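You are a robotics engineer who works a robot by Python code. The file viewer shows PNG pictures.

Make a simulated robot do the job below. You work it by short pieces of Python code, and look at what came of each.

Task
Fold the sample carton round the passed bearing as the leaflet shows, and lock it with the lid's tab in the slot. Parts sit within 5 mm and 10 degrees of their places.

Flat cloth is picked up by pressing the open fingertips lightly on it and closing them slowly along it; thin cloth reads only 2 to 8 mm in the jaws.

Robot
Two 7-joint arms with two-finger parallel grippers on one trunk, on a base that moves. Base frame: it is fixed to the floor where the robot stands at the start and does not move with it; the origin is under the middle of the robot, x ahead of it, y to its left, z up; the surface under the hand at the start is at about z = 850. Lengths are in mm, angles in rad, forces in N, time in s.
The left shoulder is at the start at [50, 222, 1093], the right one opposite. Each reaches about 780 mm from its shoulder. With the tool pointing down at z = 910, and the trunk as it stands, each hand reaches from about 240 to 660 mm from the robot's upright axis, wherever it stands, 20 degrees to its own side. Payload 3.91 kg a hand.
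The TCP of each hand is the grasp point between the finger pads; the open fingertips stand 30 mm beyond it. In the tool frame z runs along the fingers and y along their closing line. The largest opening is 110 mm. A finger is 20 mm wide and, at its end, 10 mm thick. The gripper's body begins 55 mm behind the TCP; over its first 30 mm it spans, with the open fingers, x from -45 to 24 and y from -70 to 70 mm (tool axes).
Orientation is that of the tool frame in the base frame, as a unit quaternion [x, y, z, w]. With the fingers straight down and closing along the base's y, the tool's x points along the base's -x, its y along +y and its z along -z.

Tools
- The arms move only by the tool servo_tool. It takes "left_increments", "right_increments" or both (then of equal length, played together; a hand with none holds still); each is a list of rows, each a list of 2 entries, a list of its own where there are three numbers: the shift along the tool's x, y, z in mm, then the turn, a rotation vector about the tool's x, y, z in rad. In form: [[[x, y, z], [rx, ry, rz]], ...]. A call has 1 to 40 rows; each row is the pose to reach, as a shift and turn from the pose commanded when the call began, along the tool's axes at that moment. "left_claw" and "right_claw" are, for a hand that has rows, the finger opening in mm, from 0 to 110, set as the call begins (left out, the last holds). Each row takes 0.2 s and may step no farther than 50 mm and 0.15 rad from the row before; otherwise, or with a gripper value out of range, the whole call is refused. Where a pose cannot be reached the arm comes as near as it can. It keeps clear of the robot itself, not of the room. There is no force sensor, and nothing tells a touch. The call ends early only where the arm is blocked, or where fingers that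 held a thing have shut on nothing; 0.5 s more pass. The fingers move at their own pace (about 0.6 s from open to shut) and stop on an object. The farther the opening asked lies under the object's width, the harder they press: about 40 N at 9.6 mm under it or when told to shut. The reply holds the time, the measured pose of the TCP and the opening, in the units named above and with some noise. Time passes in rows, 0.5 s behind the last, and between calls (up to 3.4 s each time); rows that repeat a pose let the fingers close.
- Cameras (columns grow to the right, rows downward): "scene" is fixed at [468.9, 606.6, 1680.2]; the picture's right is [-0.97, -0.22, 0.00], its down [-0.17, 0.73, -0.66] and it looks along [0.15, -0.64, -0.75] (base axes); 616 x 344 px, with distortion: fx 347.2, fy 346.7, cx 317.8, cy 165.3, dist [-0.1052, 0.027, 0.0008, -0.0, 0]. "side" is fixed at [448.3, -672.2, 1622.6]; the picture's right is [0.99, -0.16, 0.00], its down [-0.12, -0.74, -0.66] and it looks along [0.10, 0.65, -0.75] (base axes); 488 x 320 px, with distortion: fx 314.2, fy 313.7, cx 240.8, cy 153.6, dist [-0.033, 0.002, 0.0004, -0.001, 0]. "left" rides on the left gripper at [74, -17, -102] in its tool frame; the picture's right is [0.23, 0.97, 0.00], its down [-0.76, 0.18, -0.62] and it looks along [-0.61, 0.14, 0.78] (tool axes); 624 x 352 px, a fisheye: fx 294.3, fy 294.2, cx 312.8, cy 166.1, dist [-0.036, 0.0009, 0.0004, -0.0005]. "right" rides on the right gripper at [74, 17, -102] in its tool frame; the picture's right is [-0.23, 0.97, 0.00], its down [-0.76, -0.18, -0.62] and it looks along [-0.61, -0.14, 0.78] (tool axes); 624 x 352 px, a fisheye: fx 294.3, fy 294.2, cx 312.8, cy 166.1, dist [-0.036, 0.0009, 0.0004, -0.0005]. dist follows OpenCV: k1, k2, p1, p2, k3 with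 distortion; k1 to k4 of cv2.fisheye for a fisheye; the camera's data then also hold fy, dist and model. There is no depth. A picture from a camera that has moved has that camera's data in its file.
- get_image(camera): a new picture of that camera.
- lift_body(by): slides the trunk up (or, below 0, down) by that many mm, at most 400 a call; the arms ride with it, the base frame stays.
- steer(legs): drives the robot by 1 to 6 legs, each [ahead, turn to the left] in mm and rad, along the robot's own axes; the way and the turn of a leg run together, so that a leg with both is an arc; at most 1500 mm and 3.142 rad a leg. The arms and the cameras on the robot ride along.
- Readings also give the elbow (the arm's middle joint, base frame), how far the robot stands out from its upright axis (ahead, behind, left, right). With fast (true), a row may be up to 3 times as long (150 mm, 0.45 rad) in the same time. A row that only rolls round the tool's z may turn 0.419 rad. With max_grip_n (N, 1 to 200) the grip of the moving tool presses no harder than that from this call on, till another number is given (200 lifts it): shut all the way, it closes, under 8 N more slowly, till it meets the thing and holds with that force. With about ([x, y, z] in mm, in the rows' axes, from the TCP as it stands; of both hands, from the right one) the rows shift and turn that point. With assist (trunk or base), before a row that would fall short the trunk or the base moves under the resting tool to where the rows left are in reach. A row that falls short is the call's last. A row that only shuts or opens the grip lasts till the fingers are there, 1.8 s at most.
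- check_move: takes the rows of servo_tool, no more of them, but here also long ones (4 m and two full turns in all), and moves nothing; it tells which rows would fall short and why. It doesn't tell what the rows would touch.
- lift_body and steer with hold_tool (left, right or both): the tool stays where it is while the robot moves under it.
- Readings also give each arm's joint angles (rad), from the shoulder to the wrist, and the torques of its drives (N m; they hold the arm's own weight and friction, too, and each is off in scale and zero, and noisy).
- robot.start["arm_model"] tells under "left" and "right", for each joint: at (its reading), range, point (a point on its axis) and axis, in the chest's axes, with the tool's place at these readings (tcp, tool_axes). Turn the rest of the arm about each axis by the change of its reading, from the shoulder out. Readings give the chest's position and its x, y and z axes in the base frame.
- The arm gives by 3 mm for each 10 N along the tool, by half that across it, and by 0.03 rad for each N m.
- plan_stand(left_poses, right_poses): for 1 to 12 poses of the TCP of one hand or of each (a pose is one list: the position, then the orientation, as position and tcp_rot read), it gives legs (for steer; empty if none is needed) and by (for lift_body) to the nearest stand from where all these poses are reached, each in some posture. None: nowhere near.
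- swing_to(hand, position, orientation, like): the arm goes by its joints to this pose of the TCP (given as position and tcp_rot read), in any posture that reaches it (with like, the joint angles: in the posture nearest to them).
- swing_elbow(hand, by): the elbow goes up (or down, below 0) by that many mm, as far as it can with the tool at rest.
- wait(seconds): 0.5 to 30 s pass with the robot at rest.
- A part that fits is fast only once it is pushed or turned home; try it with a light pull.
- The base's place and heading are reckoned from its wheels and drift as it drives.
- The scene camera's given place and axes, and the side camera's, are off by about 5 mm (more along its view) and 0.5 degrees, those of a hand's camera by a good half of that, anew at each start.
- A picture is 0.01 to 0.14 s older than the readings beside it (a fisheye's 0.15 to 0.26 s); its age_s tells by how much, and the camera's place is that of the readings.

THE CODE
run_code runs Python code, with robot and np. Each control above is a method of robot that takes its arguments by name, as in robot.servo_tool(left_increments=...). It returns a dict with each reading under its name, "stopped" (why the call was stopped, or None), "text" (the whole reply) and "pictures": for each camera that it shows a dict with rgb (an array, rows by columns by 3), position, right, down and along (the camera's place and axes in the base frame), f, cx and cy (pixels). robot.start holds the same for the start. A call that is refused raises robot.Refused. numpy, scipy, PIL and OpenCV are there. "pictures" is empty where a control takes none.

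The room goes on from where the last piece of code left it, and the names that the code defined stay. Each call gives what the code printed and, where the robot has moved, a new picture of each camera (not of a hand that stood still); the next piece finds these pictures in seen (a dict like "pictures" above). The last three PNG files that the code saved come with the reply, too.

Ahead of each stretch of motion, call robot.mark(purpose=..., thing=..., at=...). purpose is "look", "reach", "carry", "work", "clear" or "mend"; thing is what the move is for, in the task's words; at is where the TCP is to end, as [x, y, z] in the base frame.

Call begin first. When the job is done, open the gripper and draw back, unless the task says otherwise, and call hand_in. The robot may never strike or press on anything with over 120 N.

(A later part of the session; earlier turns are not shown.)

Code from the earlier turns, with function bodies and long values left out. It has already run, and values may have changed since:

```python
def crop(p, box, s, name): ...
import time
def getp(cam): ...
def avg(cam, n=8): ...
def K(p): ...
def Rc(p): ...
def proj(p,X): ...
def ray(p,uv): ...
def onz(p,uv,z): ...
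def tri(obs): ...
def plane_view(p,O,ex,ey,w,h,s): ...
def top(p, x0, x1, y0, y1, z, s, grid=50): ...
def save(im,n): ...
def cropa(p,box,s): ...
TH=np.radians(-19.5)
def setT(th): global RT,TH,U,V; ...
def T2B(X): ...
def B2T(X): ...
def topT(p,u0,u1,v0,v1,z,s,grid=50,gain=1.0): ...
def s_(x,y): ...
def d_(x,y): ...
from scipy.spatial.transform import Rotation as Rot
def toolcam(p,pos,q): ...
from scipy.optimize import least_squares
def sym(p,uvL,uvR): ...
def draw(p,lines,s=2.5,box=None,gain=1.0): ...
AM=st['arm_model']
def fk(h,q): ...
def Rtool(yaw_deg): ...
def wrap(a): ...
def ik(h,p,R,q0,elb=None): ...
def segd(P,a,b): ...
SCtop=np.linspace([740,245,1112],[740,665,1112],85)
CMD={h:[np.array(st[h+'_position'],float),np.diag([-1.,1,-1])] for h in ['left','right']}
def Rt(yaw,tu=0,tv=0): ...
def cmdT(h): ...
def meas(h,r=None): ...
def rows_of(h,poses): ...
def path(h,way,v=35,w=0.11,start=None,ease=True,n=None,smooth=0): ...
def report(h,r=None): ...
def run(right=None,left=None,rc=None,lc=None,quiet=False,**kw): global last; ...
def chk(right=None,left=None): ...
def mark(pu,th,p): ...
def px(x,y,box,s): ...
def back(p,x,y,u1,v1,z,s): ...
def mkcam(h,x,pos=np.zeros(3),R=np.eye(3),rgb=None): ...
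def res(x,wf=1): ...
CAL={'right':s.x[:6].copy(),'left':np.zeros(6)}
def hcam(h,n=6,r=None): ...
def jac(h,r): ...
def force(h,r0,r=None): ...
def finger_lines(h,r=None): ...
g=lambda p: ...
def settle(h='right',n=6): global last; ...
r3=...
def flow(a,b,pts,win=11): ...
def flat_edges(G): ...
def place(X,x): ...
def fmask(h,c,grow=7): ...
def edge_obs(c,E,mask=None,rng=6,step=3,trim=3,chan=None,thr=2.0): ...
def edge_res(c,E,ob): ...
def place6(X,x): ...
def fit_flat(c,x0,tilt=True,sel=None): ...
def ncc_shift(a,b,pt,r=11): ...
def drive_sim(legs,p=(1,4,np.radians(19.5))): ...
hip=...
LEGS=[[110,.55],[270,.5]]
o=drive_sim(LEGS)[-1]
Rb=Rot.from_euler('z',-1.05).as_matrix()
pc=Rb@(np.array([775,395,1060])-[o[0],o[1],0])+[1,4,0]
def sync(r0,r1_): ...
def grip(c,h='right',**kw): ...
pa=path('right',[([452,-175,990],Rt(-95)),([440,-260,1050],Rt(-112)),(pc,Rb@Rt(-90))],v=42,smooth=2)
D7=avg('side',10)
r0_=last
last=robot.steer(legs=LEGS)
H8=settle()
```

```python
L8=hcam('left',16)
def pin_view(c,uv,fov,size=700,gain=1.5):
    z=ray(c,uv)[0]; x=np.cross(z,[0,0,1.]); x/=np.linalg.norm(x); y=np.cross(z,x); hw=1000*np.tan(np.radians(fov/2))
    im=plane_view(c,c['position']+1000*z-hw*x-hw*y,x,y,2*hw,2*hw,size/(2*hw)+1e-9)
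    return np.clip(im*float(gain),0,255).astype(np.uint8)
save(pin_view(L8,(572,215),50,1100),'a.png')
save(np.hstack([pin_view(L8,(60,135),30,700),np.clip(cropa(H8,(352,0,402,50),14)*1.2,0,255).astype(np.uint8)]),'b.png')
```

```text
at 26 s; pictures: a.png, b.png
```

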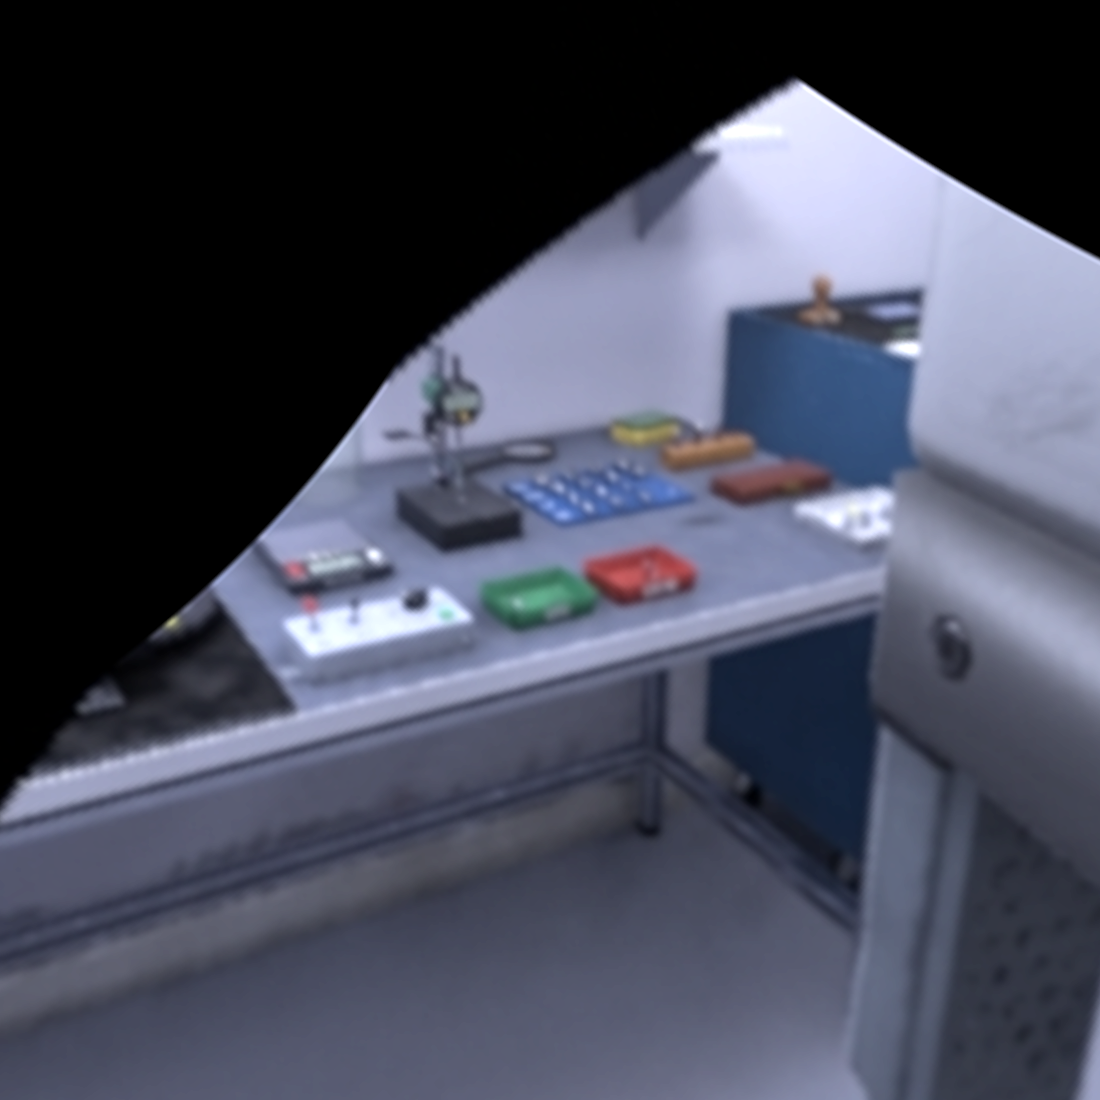

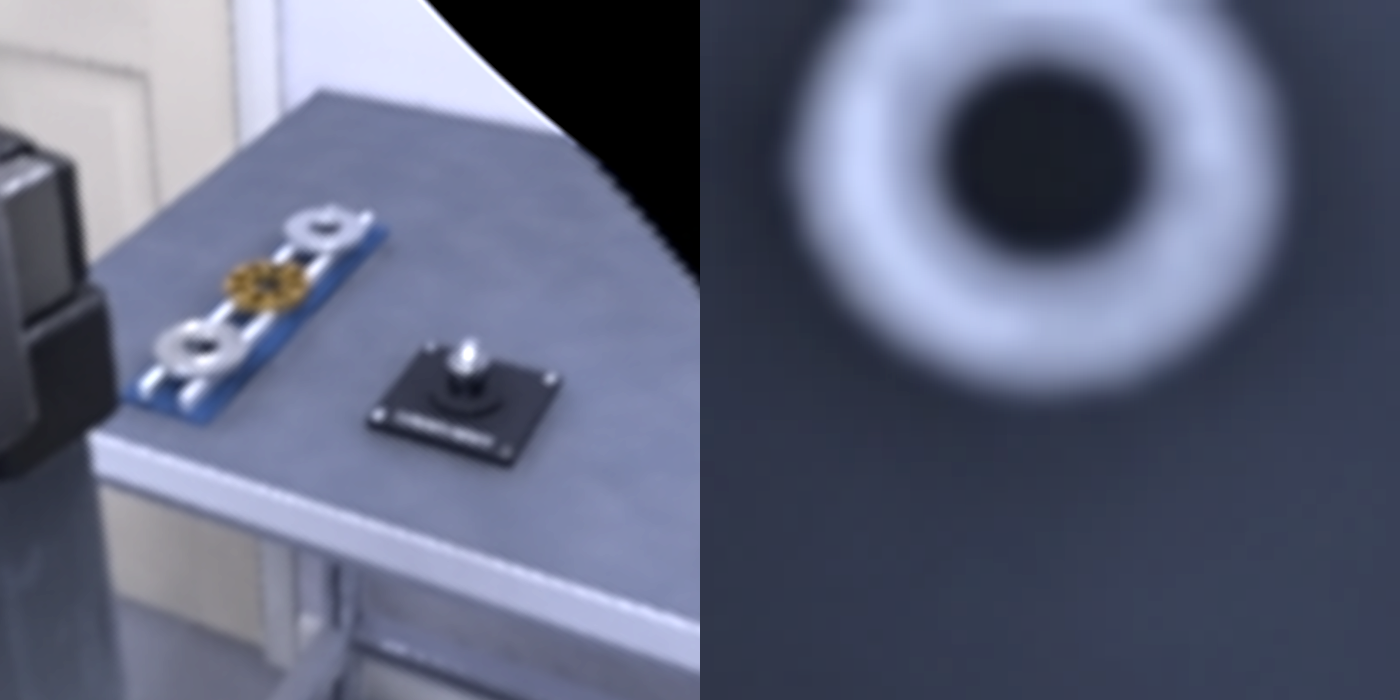

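```python
SCtop=np.linspace([745,250,1113],[745,670,1113],85)
def fore_clear():
    p,R=meas('right'); w=p-190*R[:,2]; e=B2T(last['right_elbow'])
    pts=fk('right',last['right_joint angles'])[2]@np.array(last['chest axes'])+last['chest position']
    print('forearm axis to leaflet top',segd(SCtop,B2T(pts[4]),B2T(pts[5])).min().round(),'shoulder',B2T(pts[1]))
    sh=B2T(pts[1]); n=(w-sh)/np.linalg.norm(w-sh); up=np.array([0,0,1.])-n[2]*n; up/=np.linalg.norm(up); sd=np.cross(n,up)
    print('swivel',np.degrees(np.arctan2((e-sh)@sd,(e-sh)@up)).round(1))
pa=path('right',[([855,395,1185],Rt(-90)),([862,395,1120],Rt(-90)),([862,395,965],Rt(-90))],v=36,smooth=1)
if chk(pa):
    run(pa,rc=76,max_grip_n=200); H9=settle(); fore_clear()
    save(topT(H9,760,980,280,480,865,4,20,1.4),'a.png')
```

```text
check: every row is in reach
right t 28.6 pos [861.09 395.74 966.2 ] err [-0.91  0.74  1.2 ] rot err deg [0.   0.   0.12] open 76.4 stopped None
   q [0.855, 1.932, -1.429, 1.525, -1.272, 1.058, -0.642] tau [1.84, 9.37, 5.41, -2.19, 0.0, 0.04, 0.02] elbow [ 697.1   203.68 1295.  ] chest [288.5, 220.9, 1231.8]
forearm axis to leaflet top 111.0 shoulder [ 425.79  315.67 1231.8 ]
swivel 56.9
at 29 s; pictures: scene, right, side, a.png
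```

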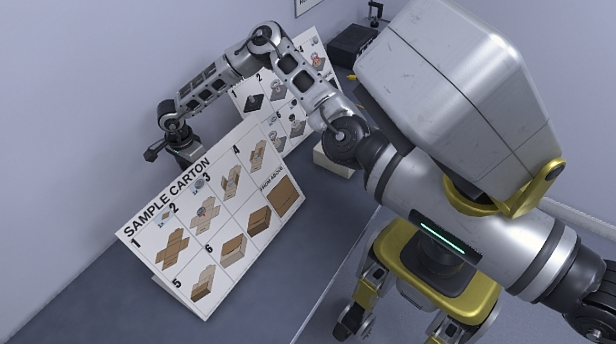

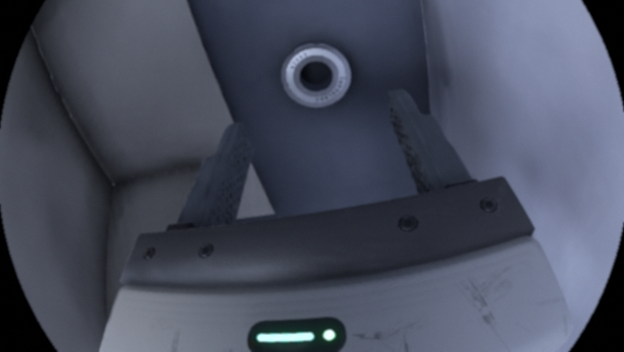

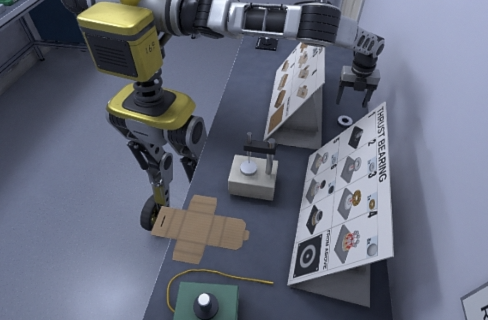

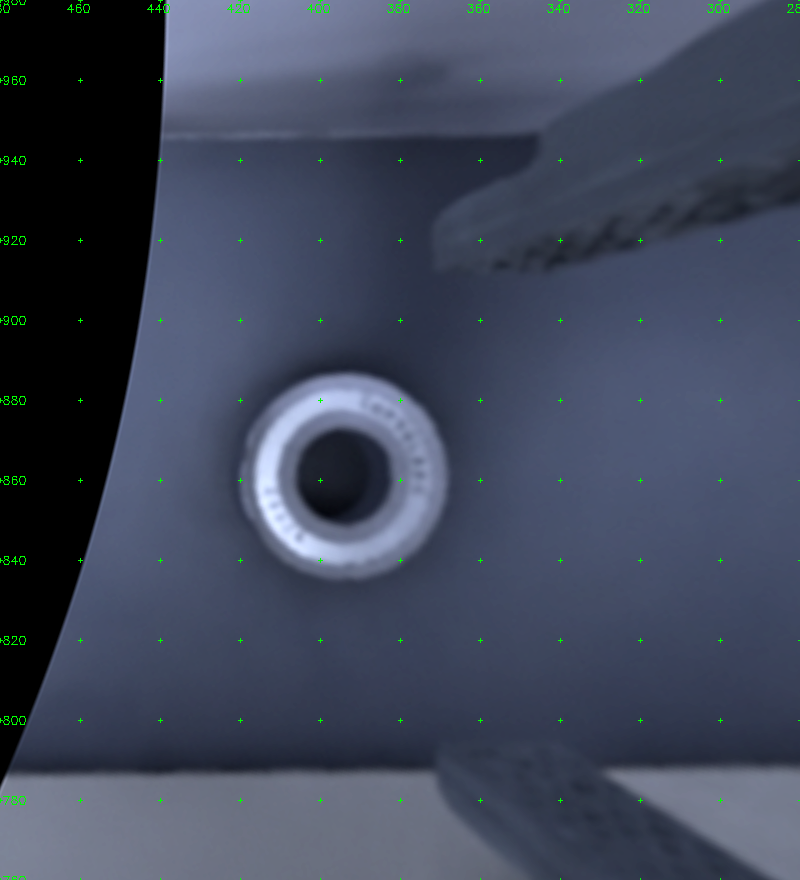

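```python
CAL['right'][:3]=[1.0,-1.7,-2.3]
def recal(c,h='right'):
    r=c['r']; d=mkcam(h,CAL[h],np.array(r[h+'_position']),Rot.from_quat(r[h+'_tcp_rot']).as_matrix(),c['rgb'])
    return {**c,**d}
def circ(x,R=26,n=36):
    a=np.linspace(0,2*np.pi,n+1); P=T2B(np.c_[x[0]+R*np.cos(a),x[1]+R*np.sin(a),np.full(n+1,x[2])]); return np.stack([P[:-1],P[1:]],1)
H9=recal(H9)
print(B2T(onz(H9,proj(mkcam('right',np.r_[[.03,-1.93,-.62],CAL['right'][3:]],np.array(last['right_position']),Rot.from_quat(last['right_tcp_rot']).as_matrix()),T2B([861.2,394.1,865])),864.5)))
last=robot.swing_elbow(hand='right',by=55); report('right'); fore_clear()
pa=path('right',[([861.8,393.5,915],Rt(-90))],v=20)
if chk(pa):
    run(pa); fore_clear()
```

```text
[861.27 394.26 864.5 ]
right t 30.5 pos [861.15 395.86 966.6 ] err [-0.85  0.86  1.6 ] rot err deg [-0.09  0.07  0.12] open 76.4 stopped None
   q [0.182, 2.021, -1.103, 1.527, -0.885, 0.808, -0.806] tau [3.69, 12.99, 3.47, -3.76, 0.14, -0.07, -0.05] elbow [ 696.7   255.41 1345.2 ] chest [288.6, 221.2, 1231.5]
forearm axis to leaflet top 119.0 shoulder [ 425.69  315.95 1231.51]
swivel 35.1
check: every row is in reach
right t 31.7 pos [862.93 393.84 916.1 ] err [1.13 0.34 1.1 ] rot err deg [-0.03  0.16  0.12] open 76.4 stopped None
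   q [0.143, 1.902, -1.121, 1.471, -0.93, 0.731, -0.791] tau [3.03, 13.89, 3.78, -3.32, -0.03, 0.01, 0.05] elbow [ 707.38  263.01 1314.2 ] chest [288.7, 220.9, 1231.5]
forearm axis to leaflet top 95.0 shoulder [ 425.88  315.7  1231.5 ]
swivel 33.7
at 32 s; pictures: scene, right, side
```

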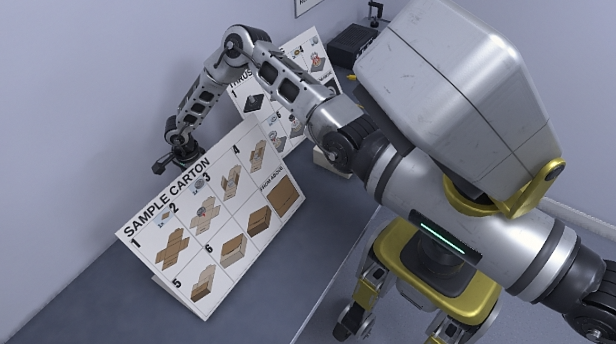

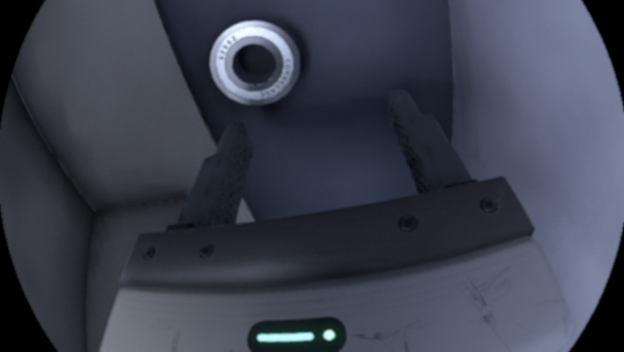

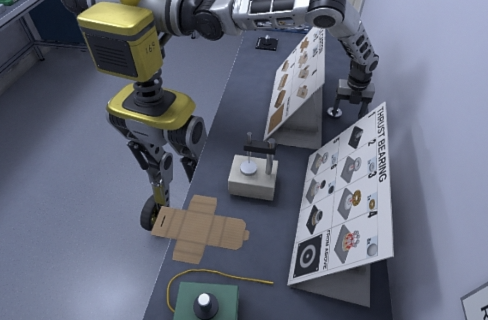

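```python
H10=settle(); report('right')
save(topT(H10,760,980,300,480,864.5,4,20,1.6),'a.png')
D10=avg('side',8)
save(np.hstack([cropa(D7,(140,80,380,320),3),cropa(D10,(140,80,380,320),3)]),'b.png')
```

```text
right t 32.3 pos [863.02 393.88 916.6 ] err [1.22 0.38 1.6 ] rot err deg [0.   0.   0.12] open 76.4 stopped None
   q [0.143, 1.902, -1.121, 1.473, -0.93, 0.731, -0.791] tau [3.59, 13.75, 3.44, -3.15, 0.05, -0.03, -0.01] elbow [ 708.69  264.11 1314.2 ] chest [288.6, 220.9, 1231.5]
at 32 s; pictures: scene, side, a.png, b.png
```

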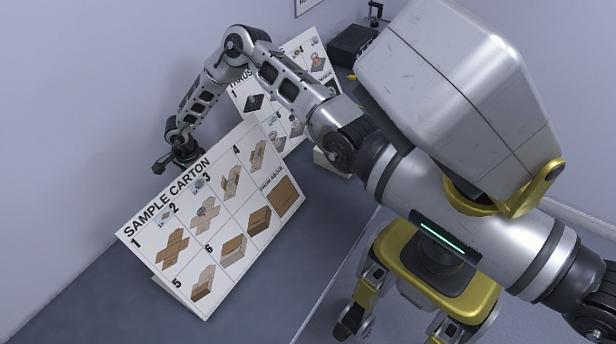

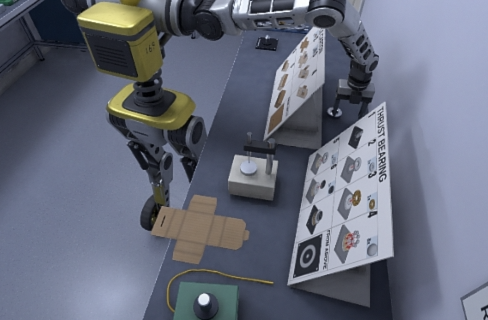

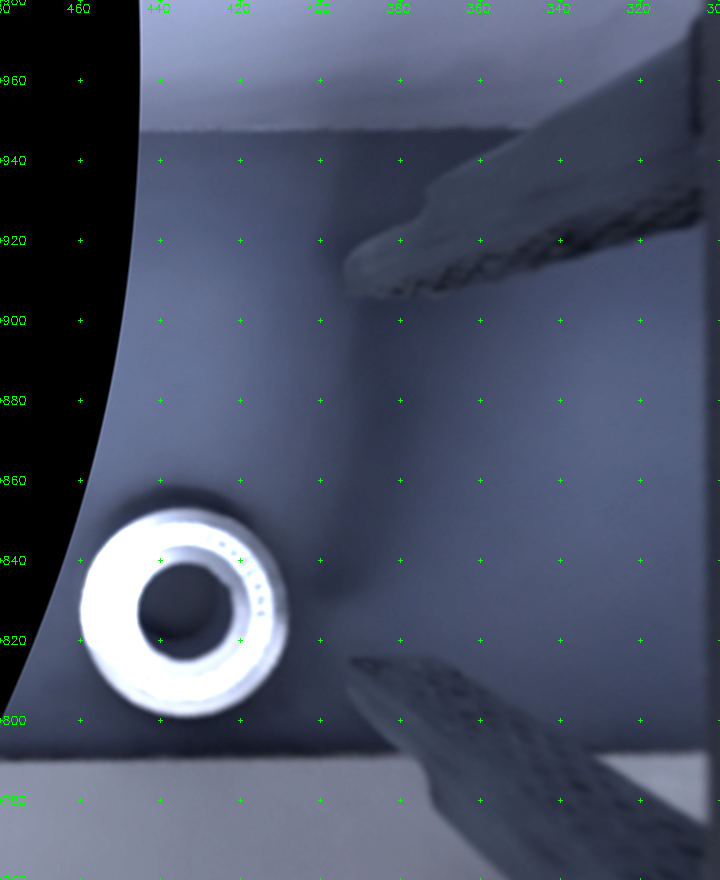

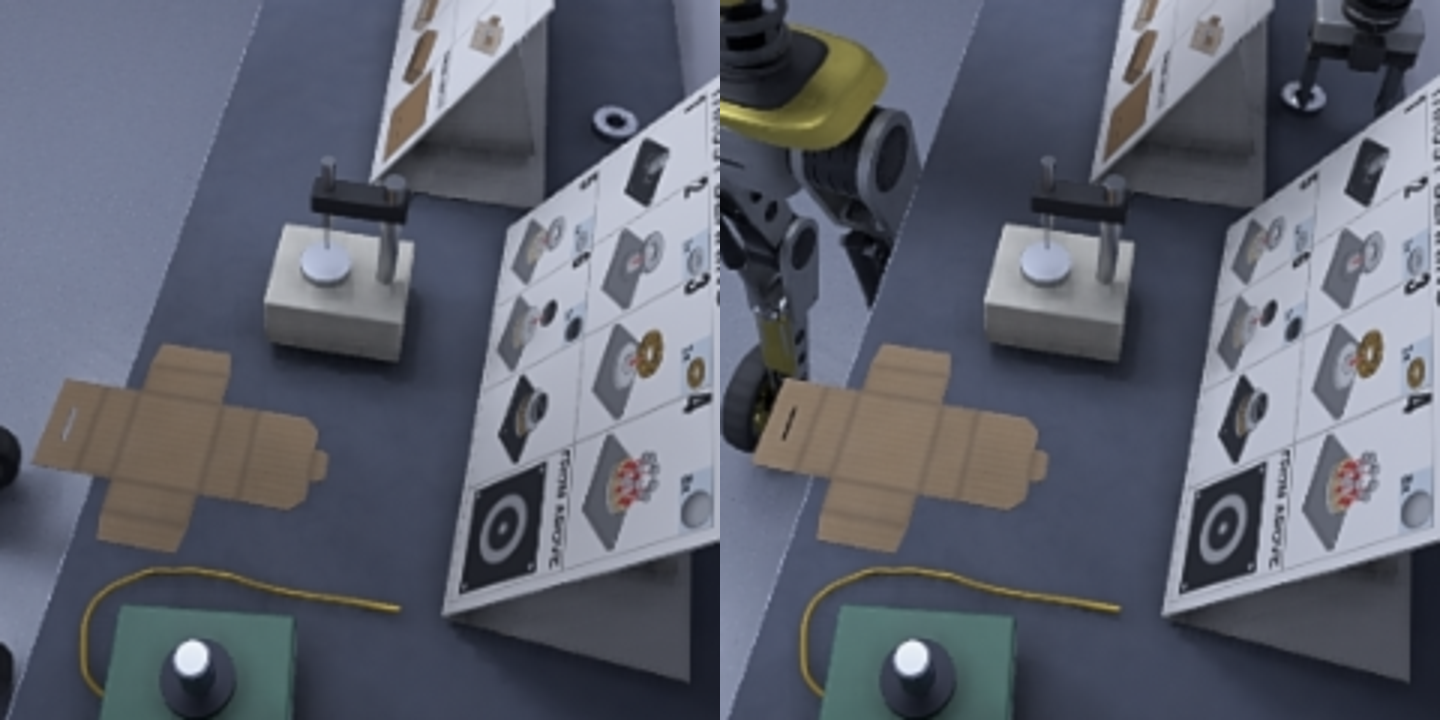

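```python
def Rtl(yaw,lean):
    """down, yaw, then leaned about the closing line: lean>0 puts the wrist to the side away from the camera"""
    return Rt(yaw)@Rot.from_euler('y',lean,degrees=True).as_matrix()
Rg=Rtl(-30,10); print(Rg[:,2])
def at(tip,R,off=(0,0,30)): return (np.array(tip,float)-R@np.array(off,float),R)
pa=path('right',[at([826.3,433.6,873],Rg)],w=0.13)
if chk(pa):
    mark('reach','passed bearing',at([826.3,433.6,853],Rg)[0])
    run(pa); fore_clear(); H11=settle()
    save(topT(H11,760,900,360,500,864.5,5,20,1.4),'a.png')
```

```text
[-0.15  0.09 -0.98]
check: every row is in reach
right t 34.6 pos [829.97 431.18 904.  ] err [-0.84  0.19  1.46] rot err deg [ 0.16 -0.26  0.1 ] open 76.4 stopped None
   q [0.358, 1.803, -1.194, 1.445, -0.915, 0.846, -1.854] tau [4.03, 12.2, 4.14, -2.87, 0.24, 0.1, -0.05] elbow [ 714.08  254.88 1283.9 ] chest [288.6, 220.9, 1231.5]
forearm axis to leaflet top 83.0 shoulder [ 425.79  315.67 1231.5 ]
swivel 43.3
at 35 s; pictures: scene, right, side, a.png
```

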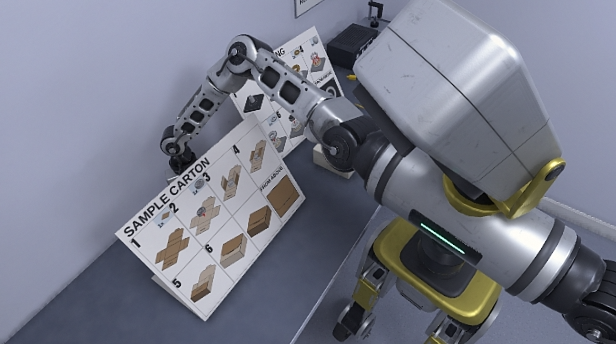

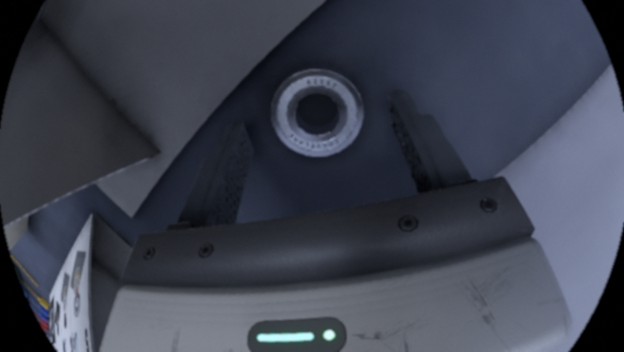

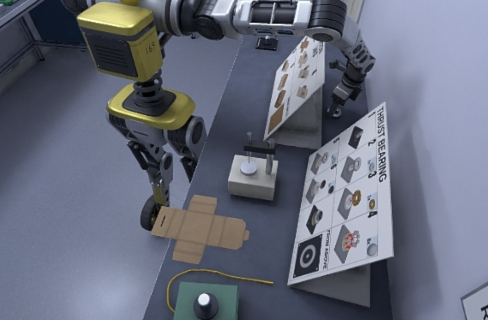

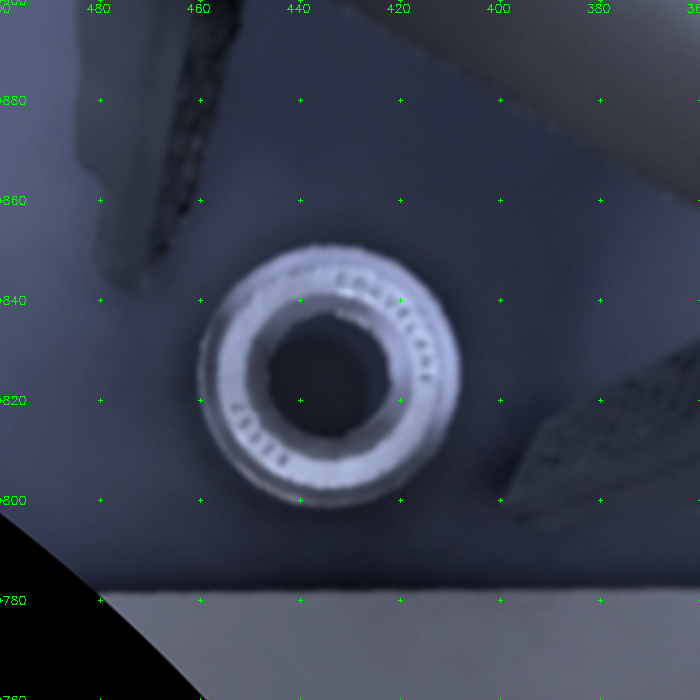

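```python
run(path('right',[at([825.3,434.1,852.8],Rg)],v=12),quiet=True); fore_clear()
grip(30,max_grip_n=25); rgrip=last
assert 48<last['right_opening']<54
H12=hcam('right')
pa=path('right',[at([827,434,880],Rg),at([848,425,1000],Rg),at([848,415,1150],Rg),at([800,405,1175],Rg),at([700,420,1175],Rg)],v=38,smooth=1)
if chk(pa):
    mark('carry','passed bearing',[453,-108,886])
    run(pa)
```

```text
forearm axis to leaflet top 74.0 shoulder [ 425.79  315.67 1231.5 ]
swivel 43.1
right t 37.7 pos [829.13 430.88 882.9 ] err [-0.69 -0.61  0.56] rot err deg [ 0.04 -0.25  0.01] open 51.3 stopped None
   q [0.346, 1.751, -1.206, 1.407, -0.92, 0.82, -1.862] tau [3.74, 12.23, 4.16, -2.69, 0.2, 0.06, -0.02] elbow [ 714.8   258.53 1270.3 ] chest [288.6, 220.9, 1231.5]
check: every row is in reach
right t 40.9 pos [ 702.56  416.83 1204.5 ] err [-1.95 -0.57 -0.04] rot err deg [-0.08 -0.36  0.12] open 51.3 stopped None
   q [0.867, 2.358, -0.766, 1.977, -0.866, 1.571, -1.389] tau [0.56, 6.55, 5.18, -4.16, 0.33, 0.03, -0.07] elbow [ 615.93  134.52 1373.5 ] chest [288.5, 221.0, 1231.3]
at 41 s; pictures: scene, right, side
```

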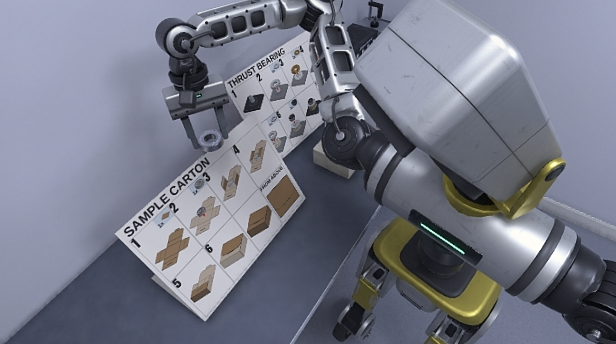

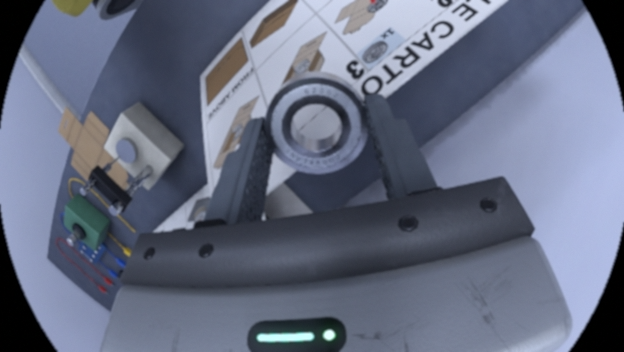

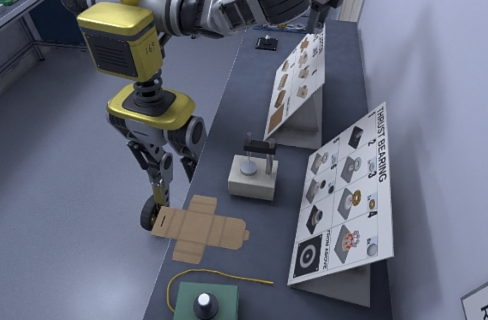

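```python
H13=hcam('right',10)
ey=T2B(np.array([588,0,852])-[743,0,1113]); ey/=np.linalg.norm(ey)
save(plane_view(H13,T2B([743,670,1113]),-V,ey,425,305,3.4),'a.png')
def elbow_at(sh,w,sw,sgn):
    d=np.linalg.norm(w-sh); n=(w-sh)/d; xx=(298.4**2-288.7**2+d*d)/(2*d); rr=np.sqrt(max(298.4**2-xx*xx,0)); up=np.array([0,0,1.])-n[2]*n; up/=np.linalg.norm(up); sd=np.cross(n,up)*sgn
    return sh+n*xx+rr*(np.cos(np.radians(sw))*up+np.sin(np.radians(sw))*sd)
poses={'Lflap out':at([453,-60,885],Rt(-90,-50)),'Lflap in':at([453,-65,875],Rt(-90,55)),'flat':at([453,-45,850],Rt(-90)),'Rflap out':at([453,-146,885],Rt(-90,50)),'Rflap in':at([453,-140,875],Rt(-90,-55)),
'F0':at([400,-103,850],Rt(-45)),'F out':at([400,-103,845],Rt(0,0,-45)),'F mid':at([410,-103,870],Rt(0)),'F in':at([425,-103,875],Rt(0,0,50)),'B flat':at([512,-103,850],Rt(0)),'tab out':at([494,-103,940],Rt(0,0,50)),'lid in':at([460,-103,880],Rt(0,0,-45))}
rg=np.array(AM['right']['range'])
for (u_,v_,hd,z_) in [(1,4,19.5,1232),(90,67,11,1232),(130,-60,0,1232),(110,-40,10,1232),(90,-80,15,1232),(150,-100,0,1232),(110,-40,10,1130),(130,-60,0,1130)]:
    c=np.array([u_,v_,z_]); Rz=Rot.from_euler('z',hd,degrees=True).as_matrix(); q=np.array([.3,1.5,-.8,1.9,-1.2,1,-.5]); out=[]
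    for k,(p,R) in poses.items():
        pc_=Rz.T@(p-c); Rc_=Rz.T@R; w=pc_-190*Rc_[:,2]
        q,err=ik('right',pc_,Rc_,q,elbow_at(np.array([50,-222,0.]),w,55,1))
        m=np.minimum(q-rg[:,0],rg[:,1]-q); out.append(f"{k}:{err:.0f}/j{m.argmin()+1} {m.min():.2f} q6={q[5]:.1f}")
    print((u_,v_,hd,z_),'; '.join(out))
```

```text
(1, 4, 19.5, 1232) Lflap out:0/j3 0.27 q6=1.7; Lflap in:0/j3 0.23 q6=0.5; flat:0/j3 0.18 q6=0.8; Rflap out:0/j3 0.04 q6=0.6; Rflap in:0/j3 0.23 q6=1.7; F0:0/j3 0.06 q6=0.8; F out:20/j3 0.00 q6=1.6; F mid:0/j3 0.05 q6=0.8; F in:0/j3 0.34 q6=1.6; B flat:0/j3 0.18 q6=0.9; tab out:0/j6 0.09 q6=1.9; lid in:7/j5 0.00 q6=1.4
(90, 67, 11, 1232) Lflap out:0/j3 0.22 q6=1.7; Lflap in:0/j3 0.18 q6=0.5; flat:0/j3 0.11 q6=0.8; Rflap out:0/j3 0.00 q6=0.7; Rflap in:0/j3 0.16 q6=1.7; F0:0/j3 0.00 q6=0.9; F out:53/j3 0.00 q6=1.8; F mid:0/j3 0.00 q6=0.9; F in:0/j3 0.26 q6=1.5; B flat:0/j3 0.11 q6=0.8; tab out:0/j3 0.29 q6=1.7; lid in:39/j3 0.00 q6=1.6
(130, -60, 0, 1232) Lflap out:0/j2 0.00 q6=2.0; Lflap in:0/j7 0.00 q6=0.2; flat:0/j7 0.06 q6=-0.8; Rflap out:0/j3 0.05 q6=0.2; Rflap in:9/j7 0.00 q6=-1.9; F0:24/j3 0.00 q6=-0.5; F out:74/j2 0.00 q6=-1.6; F mid:67/j2 0.00 q6=-0.2; F in:0/j3 0.25 q6=1.4; B flat:0/j3 0.26 q6=0.9; tab out:0/j6 0.31 q6=1.7; lid in:0/j3 0.09 q6=1.6
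(110, -40, 10, 1232) Lflap out:0/j2 0.15 q6=1.7; Lflap in:0/j3 0.14 q6=0.2; flat:0/j7 0.15 q6=-0.8; Rflap out:0/j3 0.00 q6=0.3; Rflap in:0/j3 0.20 q6=1.7; F0:0/j3 0.13 q6=0.8; F out:0/j3 0.00 q6=1.8; F mid:0/j3 0.16 q6=0.9; F in:0/j3 0.26 q6=1.4; B flat:0/j3 0.20 q6=0.8; tab out:0/j3 0.31 q6=1.6; lid in:0/j3 0.01 q6=1.6
(90, -80, 15, 1232) Lflap out:0/j2 0.14 q6=1.8; Lflap in:0/j7 0.00 q6=0.1; flat:0/j7 0.13 q6=-0.8; Rflap out:0/j3 0.00 q6=0.2; Rflap in:0/j7 0.00 q6=-1.8; F0:27/j3 0.00 q6=-0.7; F out:40/j3 0.00 q6=-1.6; F mid:91/j2 0.00 q6=-0.3; F in:0/j3 0.25 q6=1.4; B flat:0/j3 0.21 q6=0.8; tab out:0/j3 0.32 q6=1.6; lid in:0/j3 0.06 q6=1.6
(150, -100, 0, 1232) Lflap out:29/j2 0.00 q6=2.0; Lflap in:0/j5 0.00 q6=0.0; flat:0/j2 0.24 q6=0.9; Rflap out:0/j3 0.14 q6=0.1; Rflap in:0/j2 0.00 q6=1.9; F0:0/j3 0.25 q6=0.8; F out:0/j2 0.00 q6=1.8; F mid:0/j3 0.29 q6=0.8; F in:0/j3 0.26 q6=1.4; B flat:0/j3 0.28 q6=0.9; tab out:0/j3 0.33 q6=1.6; lid in:0/j2 0.07 q6=1.5
(110, -40, 10, 1130) Lflap out:0/j6 0.15 q6=1.9; Lflap in:0/j3 0.00 q6=0.1; flat:0/j3 0.34 q6=0.9; Rflap out:0/j3 0.00 q6=0.6; Rflap in:0/j6 0.17 q6=1.8; F0:0/j4 0.14 q6=0.9; F out:16/j4 0.00 q6=1.7; F mid:0/j4 0.16 q6=0.9; F in:0/j3 0.27 q6=1.4; B flat:0/j3 0.25 q6=1.0; tab out:0/j6 0.28 q6=1.7; lid in:13/j4 0.00 q6=1.6
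(130, -60, 0, 1130) Lflap out:0/j2 0.00 q6=2.0; Lflap in:0/j3 0.14 q6=0.1; flat:0/j7 0.00 q6=-1.1; Rflap out:48/j3 0.00 q6=-0.0; Rflap in:0/j7 0.00 q6=-2.0; F0:33/j3 0.00 q6=-0.0; F out:57/j2 0.00 q6=-1.5; F mid:0/j4 0.29 q6=1.0; F in:0/j3 0.34 q6=1.5; B flat:0/j3 0.37 q6=1.0; tab out:0/j6 0.22 q6=1.8; lid in:0/j4 0.07 q6=1.6
at 41 s; pictures: a.png
```

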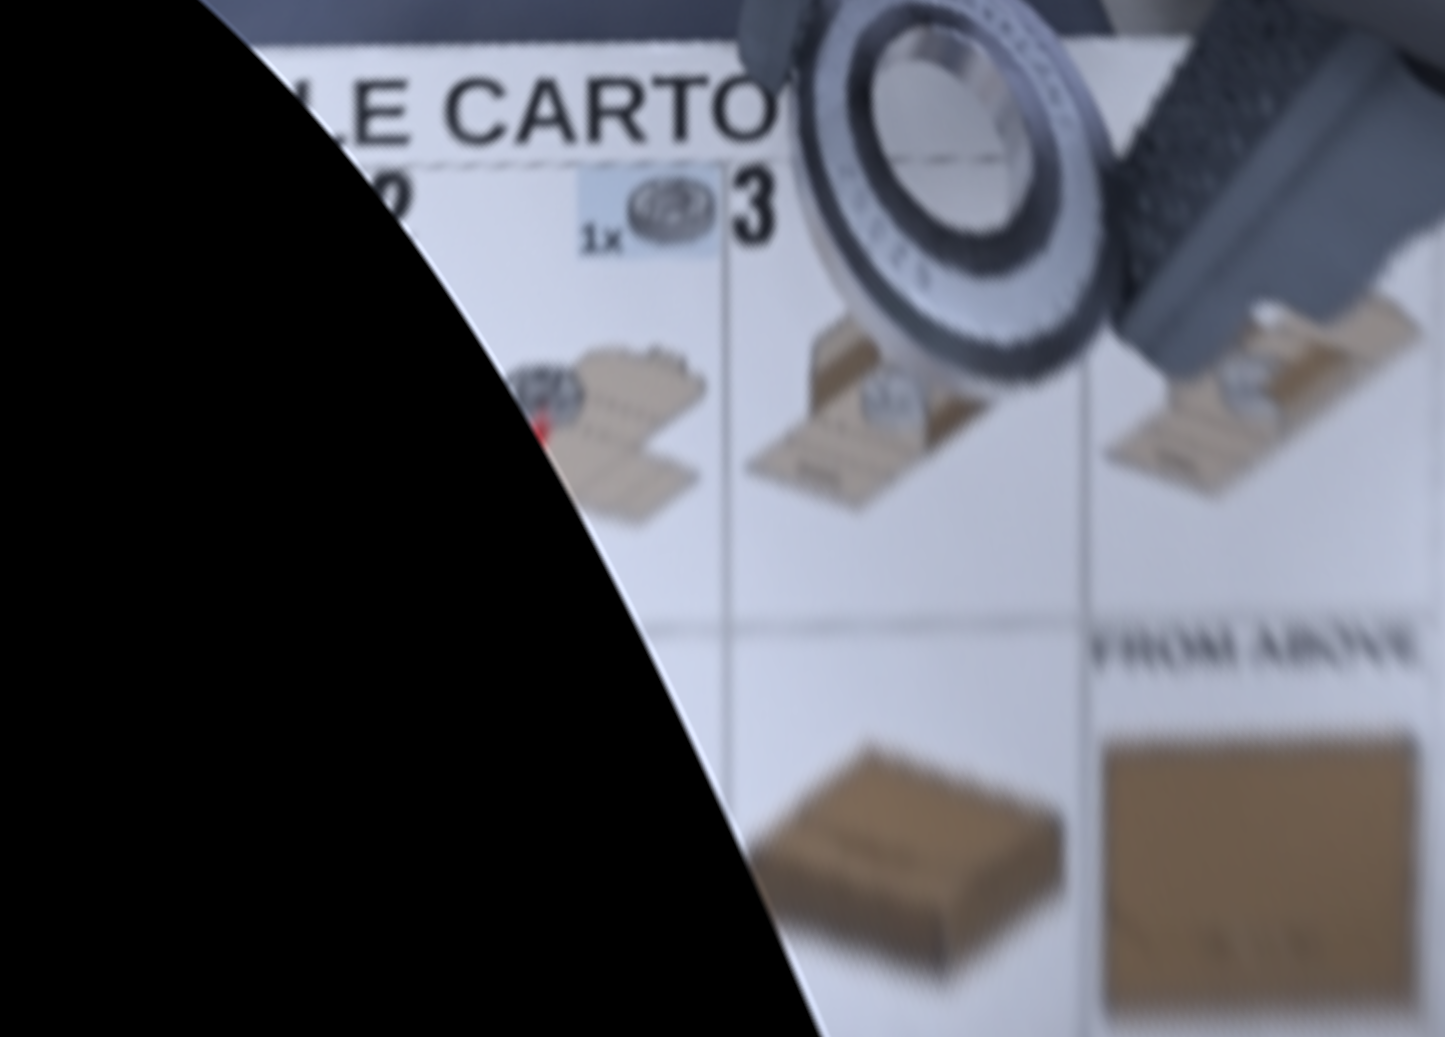

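```python
def rx(a): c,s=np.cos(a),np.sin(a); return np.array([[1,0,0],[0,c,-s],[0,s,c]])
def ry(a): c,s=np.cos(a),np.sin(a); return np.array([[c,0,s],[0,1,0],[-s,0,c]])
def rz(a): c,s=np.cos(a),np.sin(a); return np.array([[c,-s,0],[s,c,0],[0,0,1]])
def aik(p,R,sw,br='B',wr=1):
    # right arm, chest frame
    sh=np.array([50,-222.2,0.]); w=p-190*R[:,2]; d=np.linalg.norm(w-sh)
    if d>584: return None
    q4=np.pi-np.arccos((298.37**2+288.69**2-d*d)/(2*298.37*288.69))+np.arctan2(20,297.7)+np.arctan2(20,288.)
    e0=np.array([20,0,-297.7]); w0=e0+ry(-q4)@[-20,0,-288.]
    e=elbow_at(sh,w,sw,1)
    def fr(a,b):
        a=a/np.linalg.norm(a); b=b-a*(a@b); b/=np.linalg.norm(b); return np.array([a,b,np.cross(a,b)]).T
    M=fr(w-sh,e-sh)@fr(w0,e0).T; dd=-M[:,2]
    q2=np.arcsin(np.clip(-dd[1],-1,1)); q1=np.arctan2(dd[0],-dd[2])
    if br=='B': q2=np.pi-q2; q1=wrap(q1-np.pi)
    N=(ry(-q1)@rx(-q2)).T@M; q3=-np.arctan2(N[1,0],N[0,0])
    Wm=(M@ry(-q4)).T@R@np.diag([-1.,1,-1])
    q6=wr*np.arccos(np.clip(Wm[2,2],-1,1)); q5=-np.arctan2(-wr*Wm[1,2],-wr*Wm[0,2])
    N=(rz(-q5)@ry(-q6)).T@Wm; q7=-np.arctan2(N[1,0],N[0,0])
    return np.array([q1,q2,q3,q4,q5,q6,q7])
t_,Q_,_,_=fk('right',r3['right_joint angles']); print(r3['right_joint angles'],aik(t_,Q_,46))
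poses={}
for t in (-55,-25,0,25,55):
    poses['L%d'%t]=at([453,-60,875],Rt(-90,t)); poses['R%d'%t]=at([453,-146,875],Rt(-90,t))
for t in (-45,0,50): poses['F%d'%t]=at([410,-103,870],Rt(0,0,t)); poses['T%d'%t]=at([494,-103,940],Rt(0,0,t))
poses['B']=at([512,-103,850],Rt(0)); poses['lid']=at([460,-103,880],Rt(0,0,-45))
def evalstand(u_,v_,hd,z_,br='B',verbose=False):
    c=np.array([u_,v_,z_]); Rz=rz(np.radians(hd)); res_={}
    for k,(p,R) in poses.items():
        ok=[]; best=-9
        for sw in range(0,151,6):
            q=aik(Rz.T@(p-c),Rz.T@R,sw,br)
            if q is None: continue
            m=min(np.minimum(q-rg[:,0],rg[:,1]-q).min(),q[5]-.1); best=max(best,m)
            if m>.05: ok.append(sw)
        res_[k]=(round(best,2),(min(ok),max(ok)) if ok else None)
    if verbose: print({k:(float(a),b) for k,(a,b) in res_.items()})
    k=min(res_,key=lambda k:res_[k][0]); return res_[k][0],k
out=[]
for u_ in (0,50,100):
  for v_ in (-100,-40,20):
    for hd in (0,15,30):
      for z_ in (1040,1120,1232):
        out.append((evalstand(u_,v_,hd,z_),(u_,v_,hd,z_)))
out.sort(key=lambda x:-x[0][0])
for o in out[:10]: print(o)
print([o for o in out if o[1][3]==1232][:4])
evalstand(*out[0][1],verbose=True)
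```

```text
[-0.798, 2.4, 0.489, 2.019, -1.206, 0.935, -0.38] [-0.77  2.44  0.44  2.02 -1.17  0.89 -0.4 ]
((np.float64(-0.27), 'F-45'), (0, -40, 30, 1040))
((np.float64(-0.27), 'F-45'), (0, 20, 30, 1120))
((np.float64(-0.28), 'L-55'), (0, -40, 30, 1120))
((np.float64(-0.29), 'L-55'), (50, -40, 30, 1120))
((np.float64(-0.33), 'L-55'), (50, 20, 15, 1040))
((np.float64(-0.34), 'L-55'), (0, 20, 15, 1040))
((np.float64(-0.35), 'L-55'), (50, -100, 30, 1040))
((np.float64(-0.36), 'L-55'), (0, -100, 30, 1040))
((np.float64(-0.37), 'L-55'), (0, 20, 30, 1232))
((np.float64(-0.37), 'F-45'), (50, -40, 30, 1040))
[((np.float64(-0.37), 'L-55'), (0, 20, 30, 1232)), ((np.float64(-0.38), 'L-55'), (50, 20, 30, 1232)), ((np.float64(-0.46), 'L-55'), (0, -40, 30, 1232)), ((np.float64(-0.47), 'L-55'), (50, -40, 30, 1232))]
{'L-55': (-0.19, None), 'R-55': (-0.03, None), 'L-25': (0.08, (66, 66)), 'R-25': (0.29, (48, 72)), 'L0': (0.35, (42, 78)), 'R0': (0.35, (36, 84)), 'L25': (0.33, (36, 84)), 'R25': (0.32, (36, 102)), 'L55': (0.32, (24, 96)), 'R55': (0.4, (12, 138)), 'F-45': (-0.27, None), 'T-45': (-0.0, None), 'F0': (0.23, (42, 84)), 'T0': (0.44, (42, 90)), 'F50': (0.21, (36, 60)), 'T50': (0.03, None), 'B': (0.36, (36, 78)), 'lid': (-0.13, None)}
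at 41 s; pictures: none, as the robot has not moved
```

```python
allposes={}
for t in (-50,-25,0,25,55):
    allposes['L%d'%t]=at([453,-60,875],Rt(-90,t)); allposes['R%d'%t]=at([453,-146,875],Rt(-90,t))
for t in (-45,0,50): allposes['F%d'%t]=at([410,-103,870],Rt(0,0,t)); allposes['T%d'%t]=at([494,-103,940],Rt(0,0,t))
allposes['B']=at([512,-103,850],Rt(0)); allposes['lid']=at([460,-103,880],Rt(0,0,-45))
t0=time.time()
for grp in (['L-50','R-50','R55','L0'],['F-45','F50','T50','lid','F0']):
  poses={k:allposes[k] for k in grp}
  for br in 'BA':
    out=[]
    for u_ in (-50,30,110):
      for v_ in (-100,0,100,200):
        for hd in (0,25,50):
          for z_ in (1120,1232):
            e=evalstand(u_,v_,hd,z_,br); out.append((float(e[0]),e[1],(u_,v_,hd,z_)))
    out.sort(key=lambda x:-x[0]); print(br,out[:7],time.time()-t0)
for k in ('F-45','lid','L-50'):
    p,R=allposes[k]; Rz=rz(.34)
    for sw in (45,70,100,130): print(k,sw,aik(Rz.T@(p-[1,4,1120]),Rz.T@R,sw),aik(Rz.T@(p-[1,4,1232]),Rz.T@R,sw,'A'))
```

```text
B [(0.33, 'L0', (-50, 100, 50, 1120)), (0.26, 'R55', (-50, 200, 50, 1232)), (0.23, 'L0', (-50, 200, 50, 1120)), (0.17, 'L-50', (-50, 0, 50, 1120)), (0.17, 'L-50', (30, 200, 25, 1120)), (0.15, 'R55', (30, 200, 50, 1232)), (0.13, 'L-50', (-50, 200, 25, 1120))] 1.08439302444458
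A [(0.31, 'L-50', (-50, 200, 25, 1232)), (0.3, 'L-50', (30, 200, 0, 1232)), (0.29, 'L-50', (-50, 100, 50, 1232)), (0.28, 'L-50', (-50, 0, 50, 1232)), (0.28, 'L-50', (-50, 100, 0, 1232)), (0.28, 'L-50', (-50, 100, 25, 1232)), (0.27, 'L-50', (-50, 0, 25, 1232))] 2.086683750152588
B [(0.07, 'F0', (-50, 200, 50, 1120)), (-0.03, 'F-45', (30, 200, 50, 1120)), (-0.04, 'T50', (-50, 100, 50, 1232)), (-0.04, 'F-45', (30, 0, 50, 1232)), (-0.07, 'F50', (110, 100, 25, 1232)), (-0.08, 'F50', (30, -100, 50, 1232)), (-0.15, 'F-45', (30, 200, 25, 1120))] 3.281984806060791
A [(0.2, 'T50', (110, -100, 0, 1232)), (0.19, 'lid', (30, -100, 25, 1232)), (0.14, 'F-45', (110, -100, 0, 1120)), (0.1, 'T50', (30, 200, 25, 1232)), (0.09, 'F-45', (110, -100, 25, 1232)), (0.07, 'lid', (110, 0, 0, 1232)), (0.06, 'F-45', (30, 0, 25, 1232))] 4.472698450088501
F-45 45 [-1.05  2.6   0.45  2.64 -2.63  1.46 -0.5 ] [ 1.64  0.47 -2.73  2.36 -2.9   1.53 -0.39]
F-45 70 [-1.37  2.26  0.79  2.64 -2.71  1.65 -0.88] [ 1.37  0.8  -2.38  2.36 -3.05  1.6  -0.8 ]
F-45 100 [-2.23  2.08  1.68  2.64 -2.9   1.82 -1.38] [ 0.66  1.   -1.6   2.36  3.03  1.6  -1.29]
F-45 130 [-2.98  2.33  2.46  2.64  3.12  1.88 -1.91] [-0.07  0.82 -0.79  2.36  2.86  1.5  -1.77]
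lid 45 [-0.93  2.5   0.41  2.52 -2.59  1.26 -0.69] [ 1.74  0.59 -2.7   2.28 -2.88  1.36 -0.55]
lid 70 [-1.28  2.16  0.82  2.52 -2.63  1.48 -1.06] [ 1.42  0.9  -2.28  2.28 -2.98  1.44 -0.95]
lid 100 [-2.26  2.04  1.87  2.52 -2.79  1.69 -1.52] [ 0.61  1.03 -1.37  2.28 -3.14  1.48 -1.44]
lid 130 [-2.92  2.36  2.61  2.52 -3.02  1.82 -2.02] [-0.02  0.76 -0.63  2.28  2.99  1.45 -1.92]
L-50 45 [-1.27  3.02  0.77  1.5  -1.23  1.74 -0.12] [ 1.59  0.04 -2.45  1.28 -1.33  1.62 -0.11]
L-50 70 [-1.51  2.85  1.14  1.5  -1.53  2.04 -0.06] [ 1.39  0.2  -2.07  1.28 -1.67  1.88 -0.09]
L-50 100 [-1.88  2.79  1.65  1.5  -1.95  2.39 -0.13] [ 1.09  0.28 -1.57  1.28 -2.15  2.17 -0.21]
L-50 130 [-2.22  2.9   2.14  1.5  -2.69  2.66 -0.56] [ 0.79  0.2  -1.07  1.28 -2.78  2.37 -0.53]
at 41 s; pictures: none, as the robot has not moved
```

```python
def emul(stand,ps):
    u_,v_,hd,z_=stand; Rz=rz(np.radians(hd)); Rn=RT.T@Rot.from_matrix(np.array(last['chest axes']).T).as_matrix(); cn=B2T(last['chest position'])
    return [(cn+Rn@Rz.T@(p-[u_,v_,z_]),Rn@Rz.T@R) for p,R in ps]
hov=at([453,-103,950],Rt(-90))
seq1=[hov]+[allposes[k] for k in ('L0','L55','L0','R0','R-50','L-50','L55','R55','R-50')]
seq2=[hov,allposes['R-50']]+[allposes[k] for k in ('F0','F-45','F50','B','T-45','T50','lid')]
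import re
t0=time.time()
for stand in [(-50,100,50,1120),(-50,200,50,1120),(-50,150,50,1232),(0,200,40,1170),(0,100,30,1232),(1,4,19.5,1232),(30,-100,50,1232),(110,-150,10,1232)]:
    print(stand)
    for sq in (seq1,seq2):
        print('    ',robot.check_move(right_increments=rows_of('right',emul(stand,sq)))['text'][:420].replace('\n',' '))
print(time.time()-t0)
```

```text
(-50, 100, 50, 1120)
     every row is in reach
     right hand would fall short: row 4, 5, 7, 9 (row 4: joint 4 at its end (1 is at the shoulder); short by 14.0 mm and 0.506 rad; the last pose is in reach with the trunk moved by -250.0 mm; with assist the robot looks for a place from which the rows are in reach)
(-50, 200, 50, 1120)
     every row is in reach
     right hand would fall short: row 4, 7, 8, 9 (row 4: joint 2, 7 at its end (1 is at the shoulder); short by 15.0 mm and 0.559 rad; another posture of the arm reaches the last pose; with assist the robot looks for a place from which the rows are in reach)
(-50, 150, 50, 1232)
     every row is in reach
     right hand would fall short: row 5, 6, 9 (row 5: joint 1, 5 at its end (1 is at the shoulder); short by 7.0 mm and 0.244 rad; another posture of the arm reaches the last pose; with assist the robot looks for a place from which the rows are in reach)
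(0, 200, 40, 1170)
     every row is in reach
     right hand would fall short: row 4, 5 (row 4: joint 2, 4, 5 at its end (1 is at the shoulder); short by 7.0 mm and 0.227 rad; another posture of the arm reaches the last pose; with assist the robot looks for a place from which the rows are in reach)
(0, 100, 30, 1232)
     every row is in reach
     right hand would fall short: row 4, 5, 7, 9 (row 4: joint 3, 5 at its end (1 is at the shoulder); short by 10.0 mm and 0.332 rad; another posture of the arm reaches the last pose; with assist the robot looks for a place from which the rows are in reach)
(1, 4, 19.5, 1232)
     every row is in reach
     right hand would fall short: row 4 (row 4: joint 3, 5 at its end (1 is at the shoulder); short by 4.0 mm and 0.105 rad; another posture of the arm reaches the last pose; with assist the robot looks for a place from which the rows are in reach)
(30, -100, 50, 1232)
     every row is in reach
     right hand would fall short: row 4, 5, 7, 8 (row 4: joint 4 at its end (1 is at the shoulder); short by 16.0 mm and 0.559 rad; another posture of the arm reaches the last pose; with assist the robot looks for a place from which the rows are in reach)
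(110, -150, 10, 1232)
     right hand would fall short: row 7 (row 7: joint 2, 6 at its end (1 is at the shoulder); short by 32.0 mm and 0.0 rad; another posture of the arm reaches the last pose; with assist the robot looks for a place from which the rows are in reach)
     every row is in reach
6.1139585971832275
at 41 s; pictures: scene, side
```

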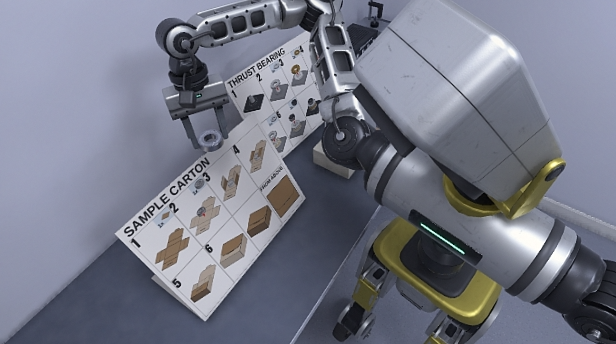

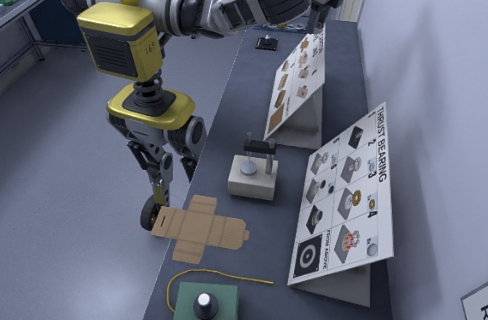

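```python
for stand in [(0,-40,19.5,1232),(20,-40,15,1232),(30,-60,10,1232),(40,-20,5,1232),(50,-60,0,1232),(20,-80,5,1232),(60,-20,0,1232)]:
    print(stand)
    for sq in (seq1,seq2):
        print('    ',robot.check_move(right_increments=rows_of('right',emul(stand,sq)))['text'][:150].replace('\n',' '))
xy=last['robot x, y, heading']; now=(*B2T([xy[0],xy[1],0])[:2],xy[2]-TH); print(now)
for goal in [(30,-60,10),(50,-60,0)]:
    s=least_squares(lambda l:np.r_[(drive_sim([l[:2],l[2:]],now)[-1]-[goal[0],goal[1],np.radians(goal[2])])*[1,1,300],l[1]*1],[-270,-.3,-130,-.9]); print(s.x)
    o=drive_sim([s.x[:2],s.x[2:]],now); pts_=np.concatenate([np.array([u,v])+hip@np.array([[np.cos(a),np.sin(a)],[-np.sin(a),np.cos(a)]]) for u,v,a in o]); print(pts_[pts_[:,1]<-58][:,0].max(),np.linalg.norm(pts_-[340,-58],axis=1).min())
```

```text
(0, -40, 19.5, 1232)
     every row is in reach
     every row is in reach
(20, -40, 15, 1232)
     every row is in reach
     every row is in reach
(30, -60, 10, 1232)
     every row is in reach
     every row is in reach
(40, -20, 5, 1232)
     every row is in reach
     every row is in reach
(50, -60, 0, 1232)
     right hand would fall short: row 7 (row 7: joint 2, 6 at its end (1 is at the shoulder); short by 11.0 mm and 0.0 rad; another posture of the arm reac
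     right hand would fall short: row 8 (row 8: joint 6 at its end (1 is at the shoulder); short by 4.0 mm and 0.122 rad; another posture of the arm reache
(20, -80, 5, 1232)
     right hand would fall short: row 7 (row 7: joint 2, 6 at its end (1 is at the shoulder); short by 16.0 mm and 0.0 rad; another posture of the arm reac
     right hand would fall short: row 8, 9 (row 8: the arm is stretched; short by 7.0 mm and 0.209 rad; another posture of the arm reaches the last pose; w
(60, -20, 0, 1232)
     every row is in reach
     every row is in reach
(np.float64(198.58132252051064), np.float64(303.49587863100373), np.float64(1.3993392041388941))
[-238.76   -0.   -192.91   -1.22]
298.3415989313787 41.023178211915166
[-283.27    0.   -142.37   -1.4 ]
298.2772338149881 41.02652241708739
at 41 s; pictures: scene, side
```

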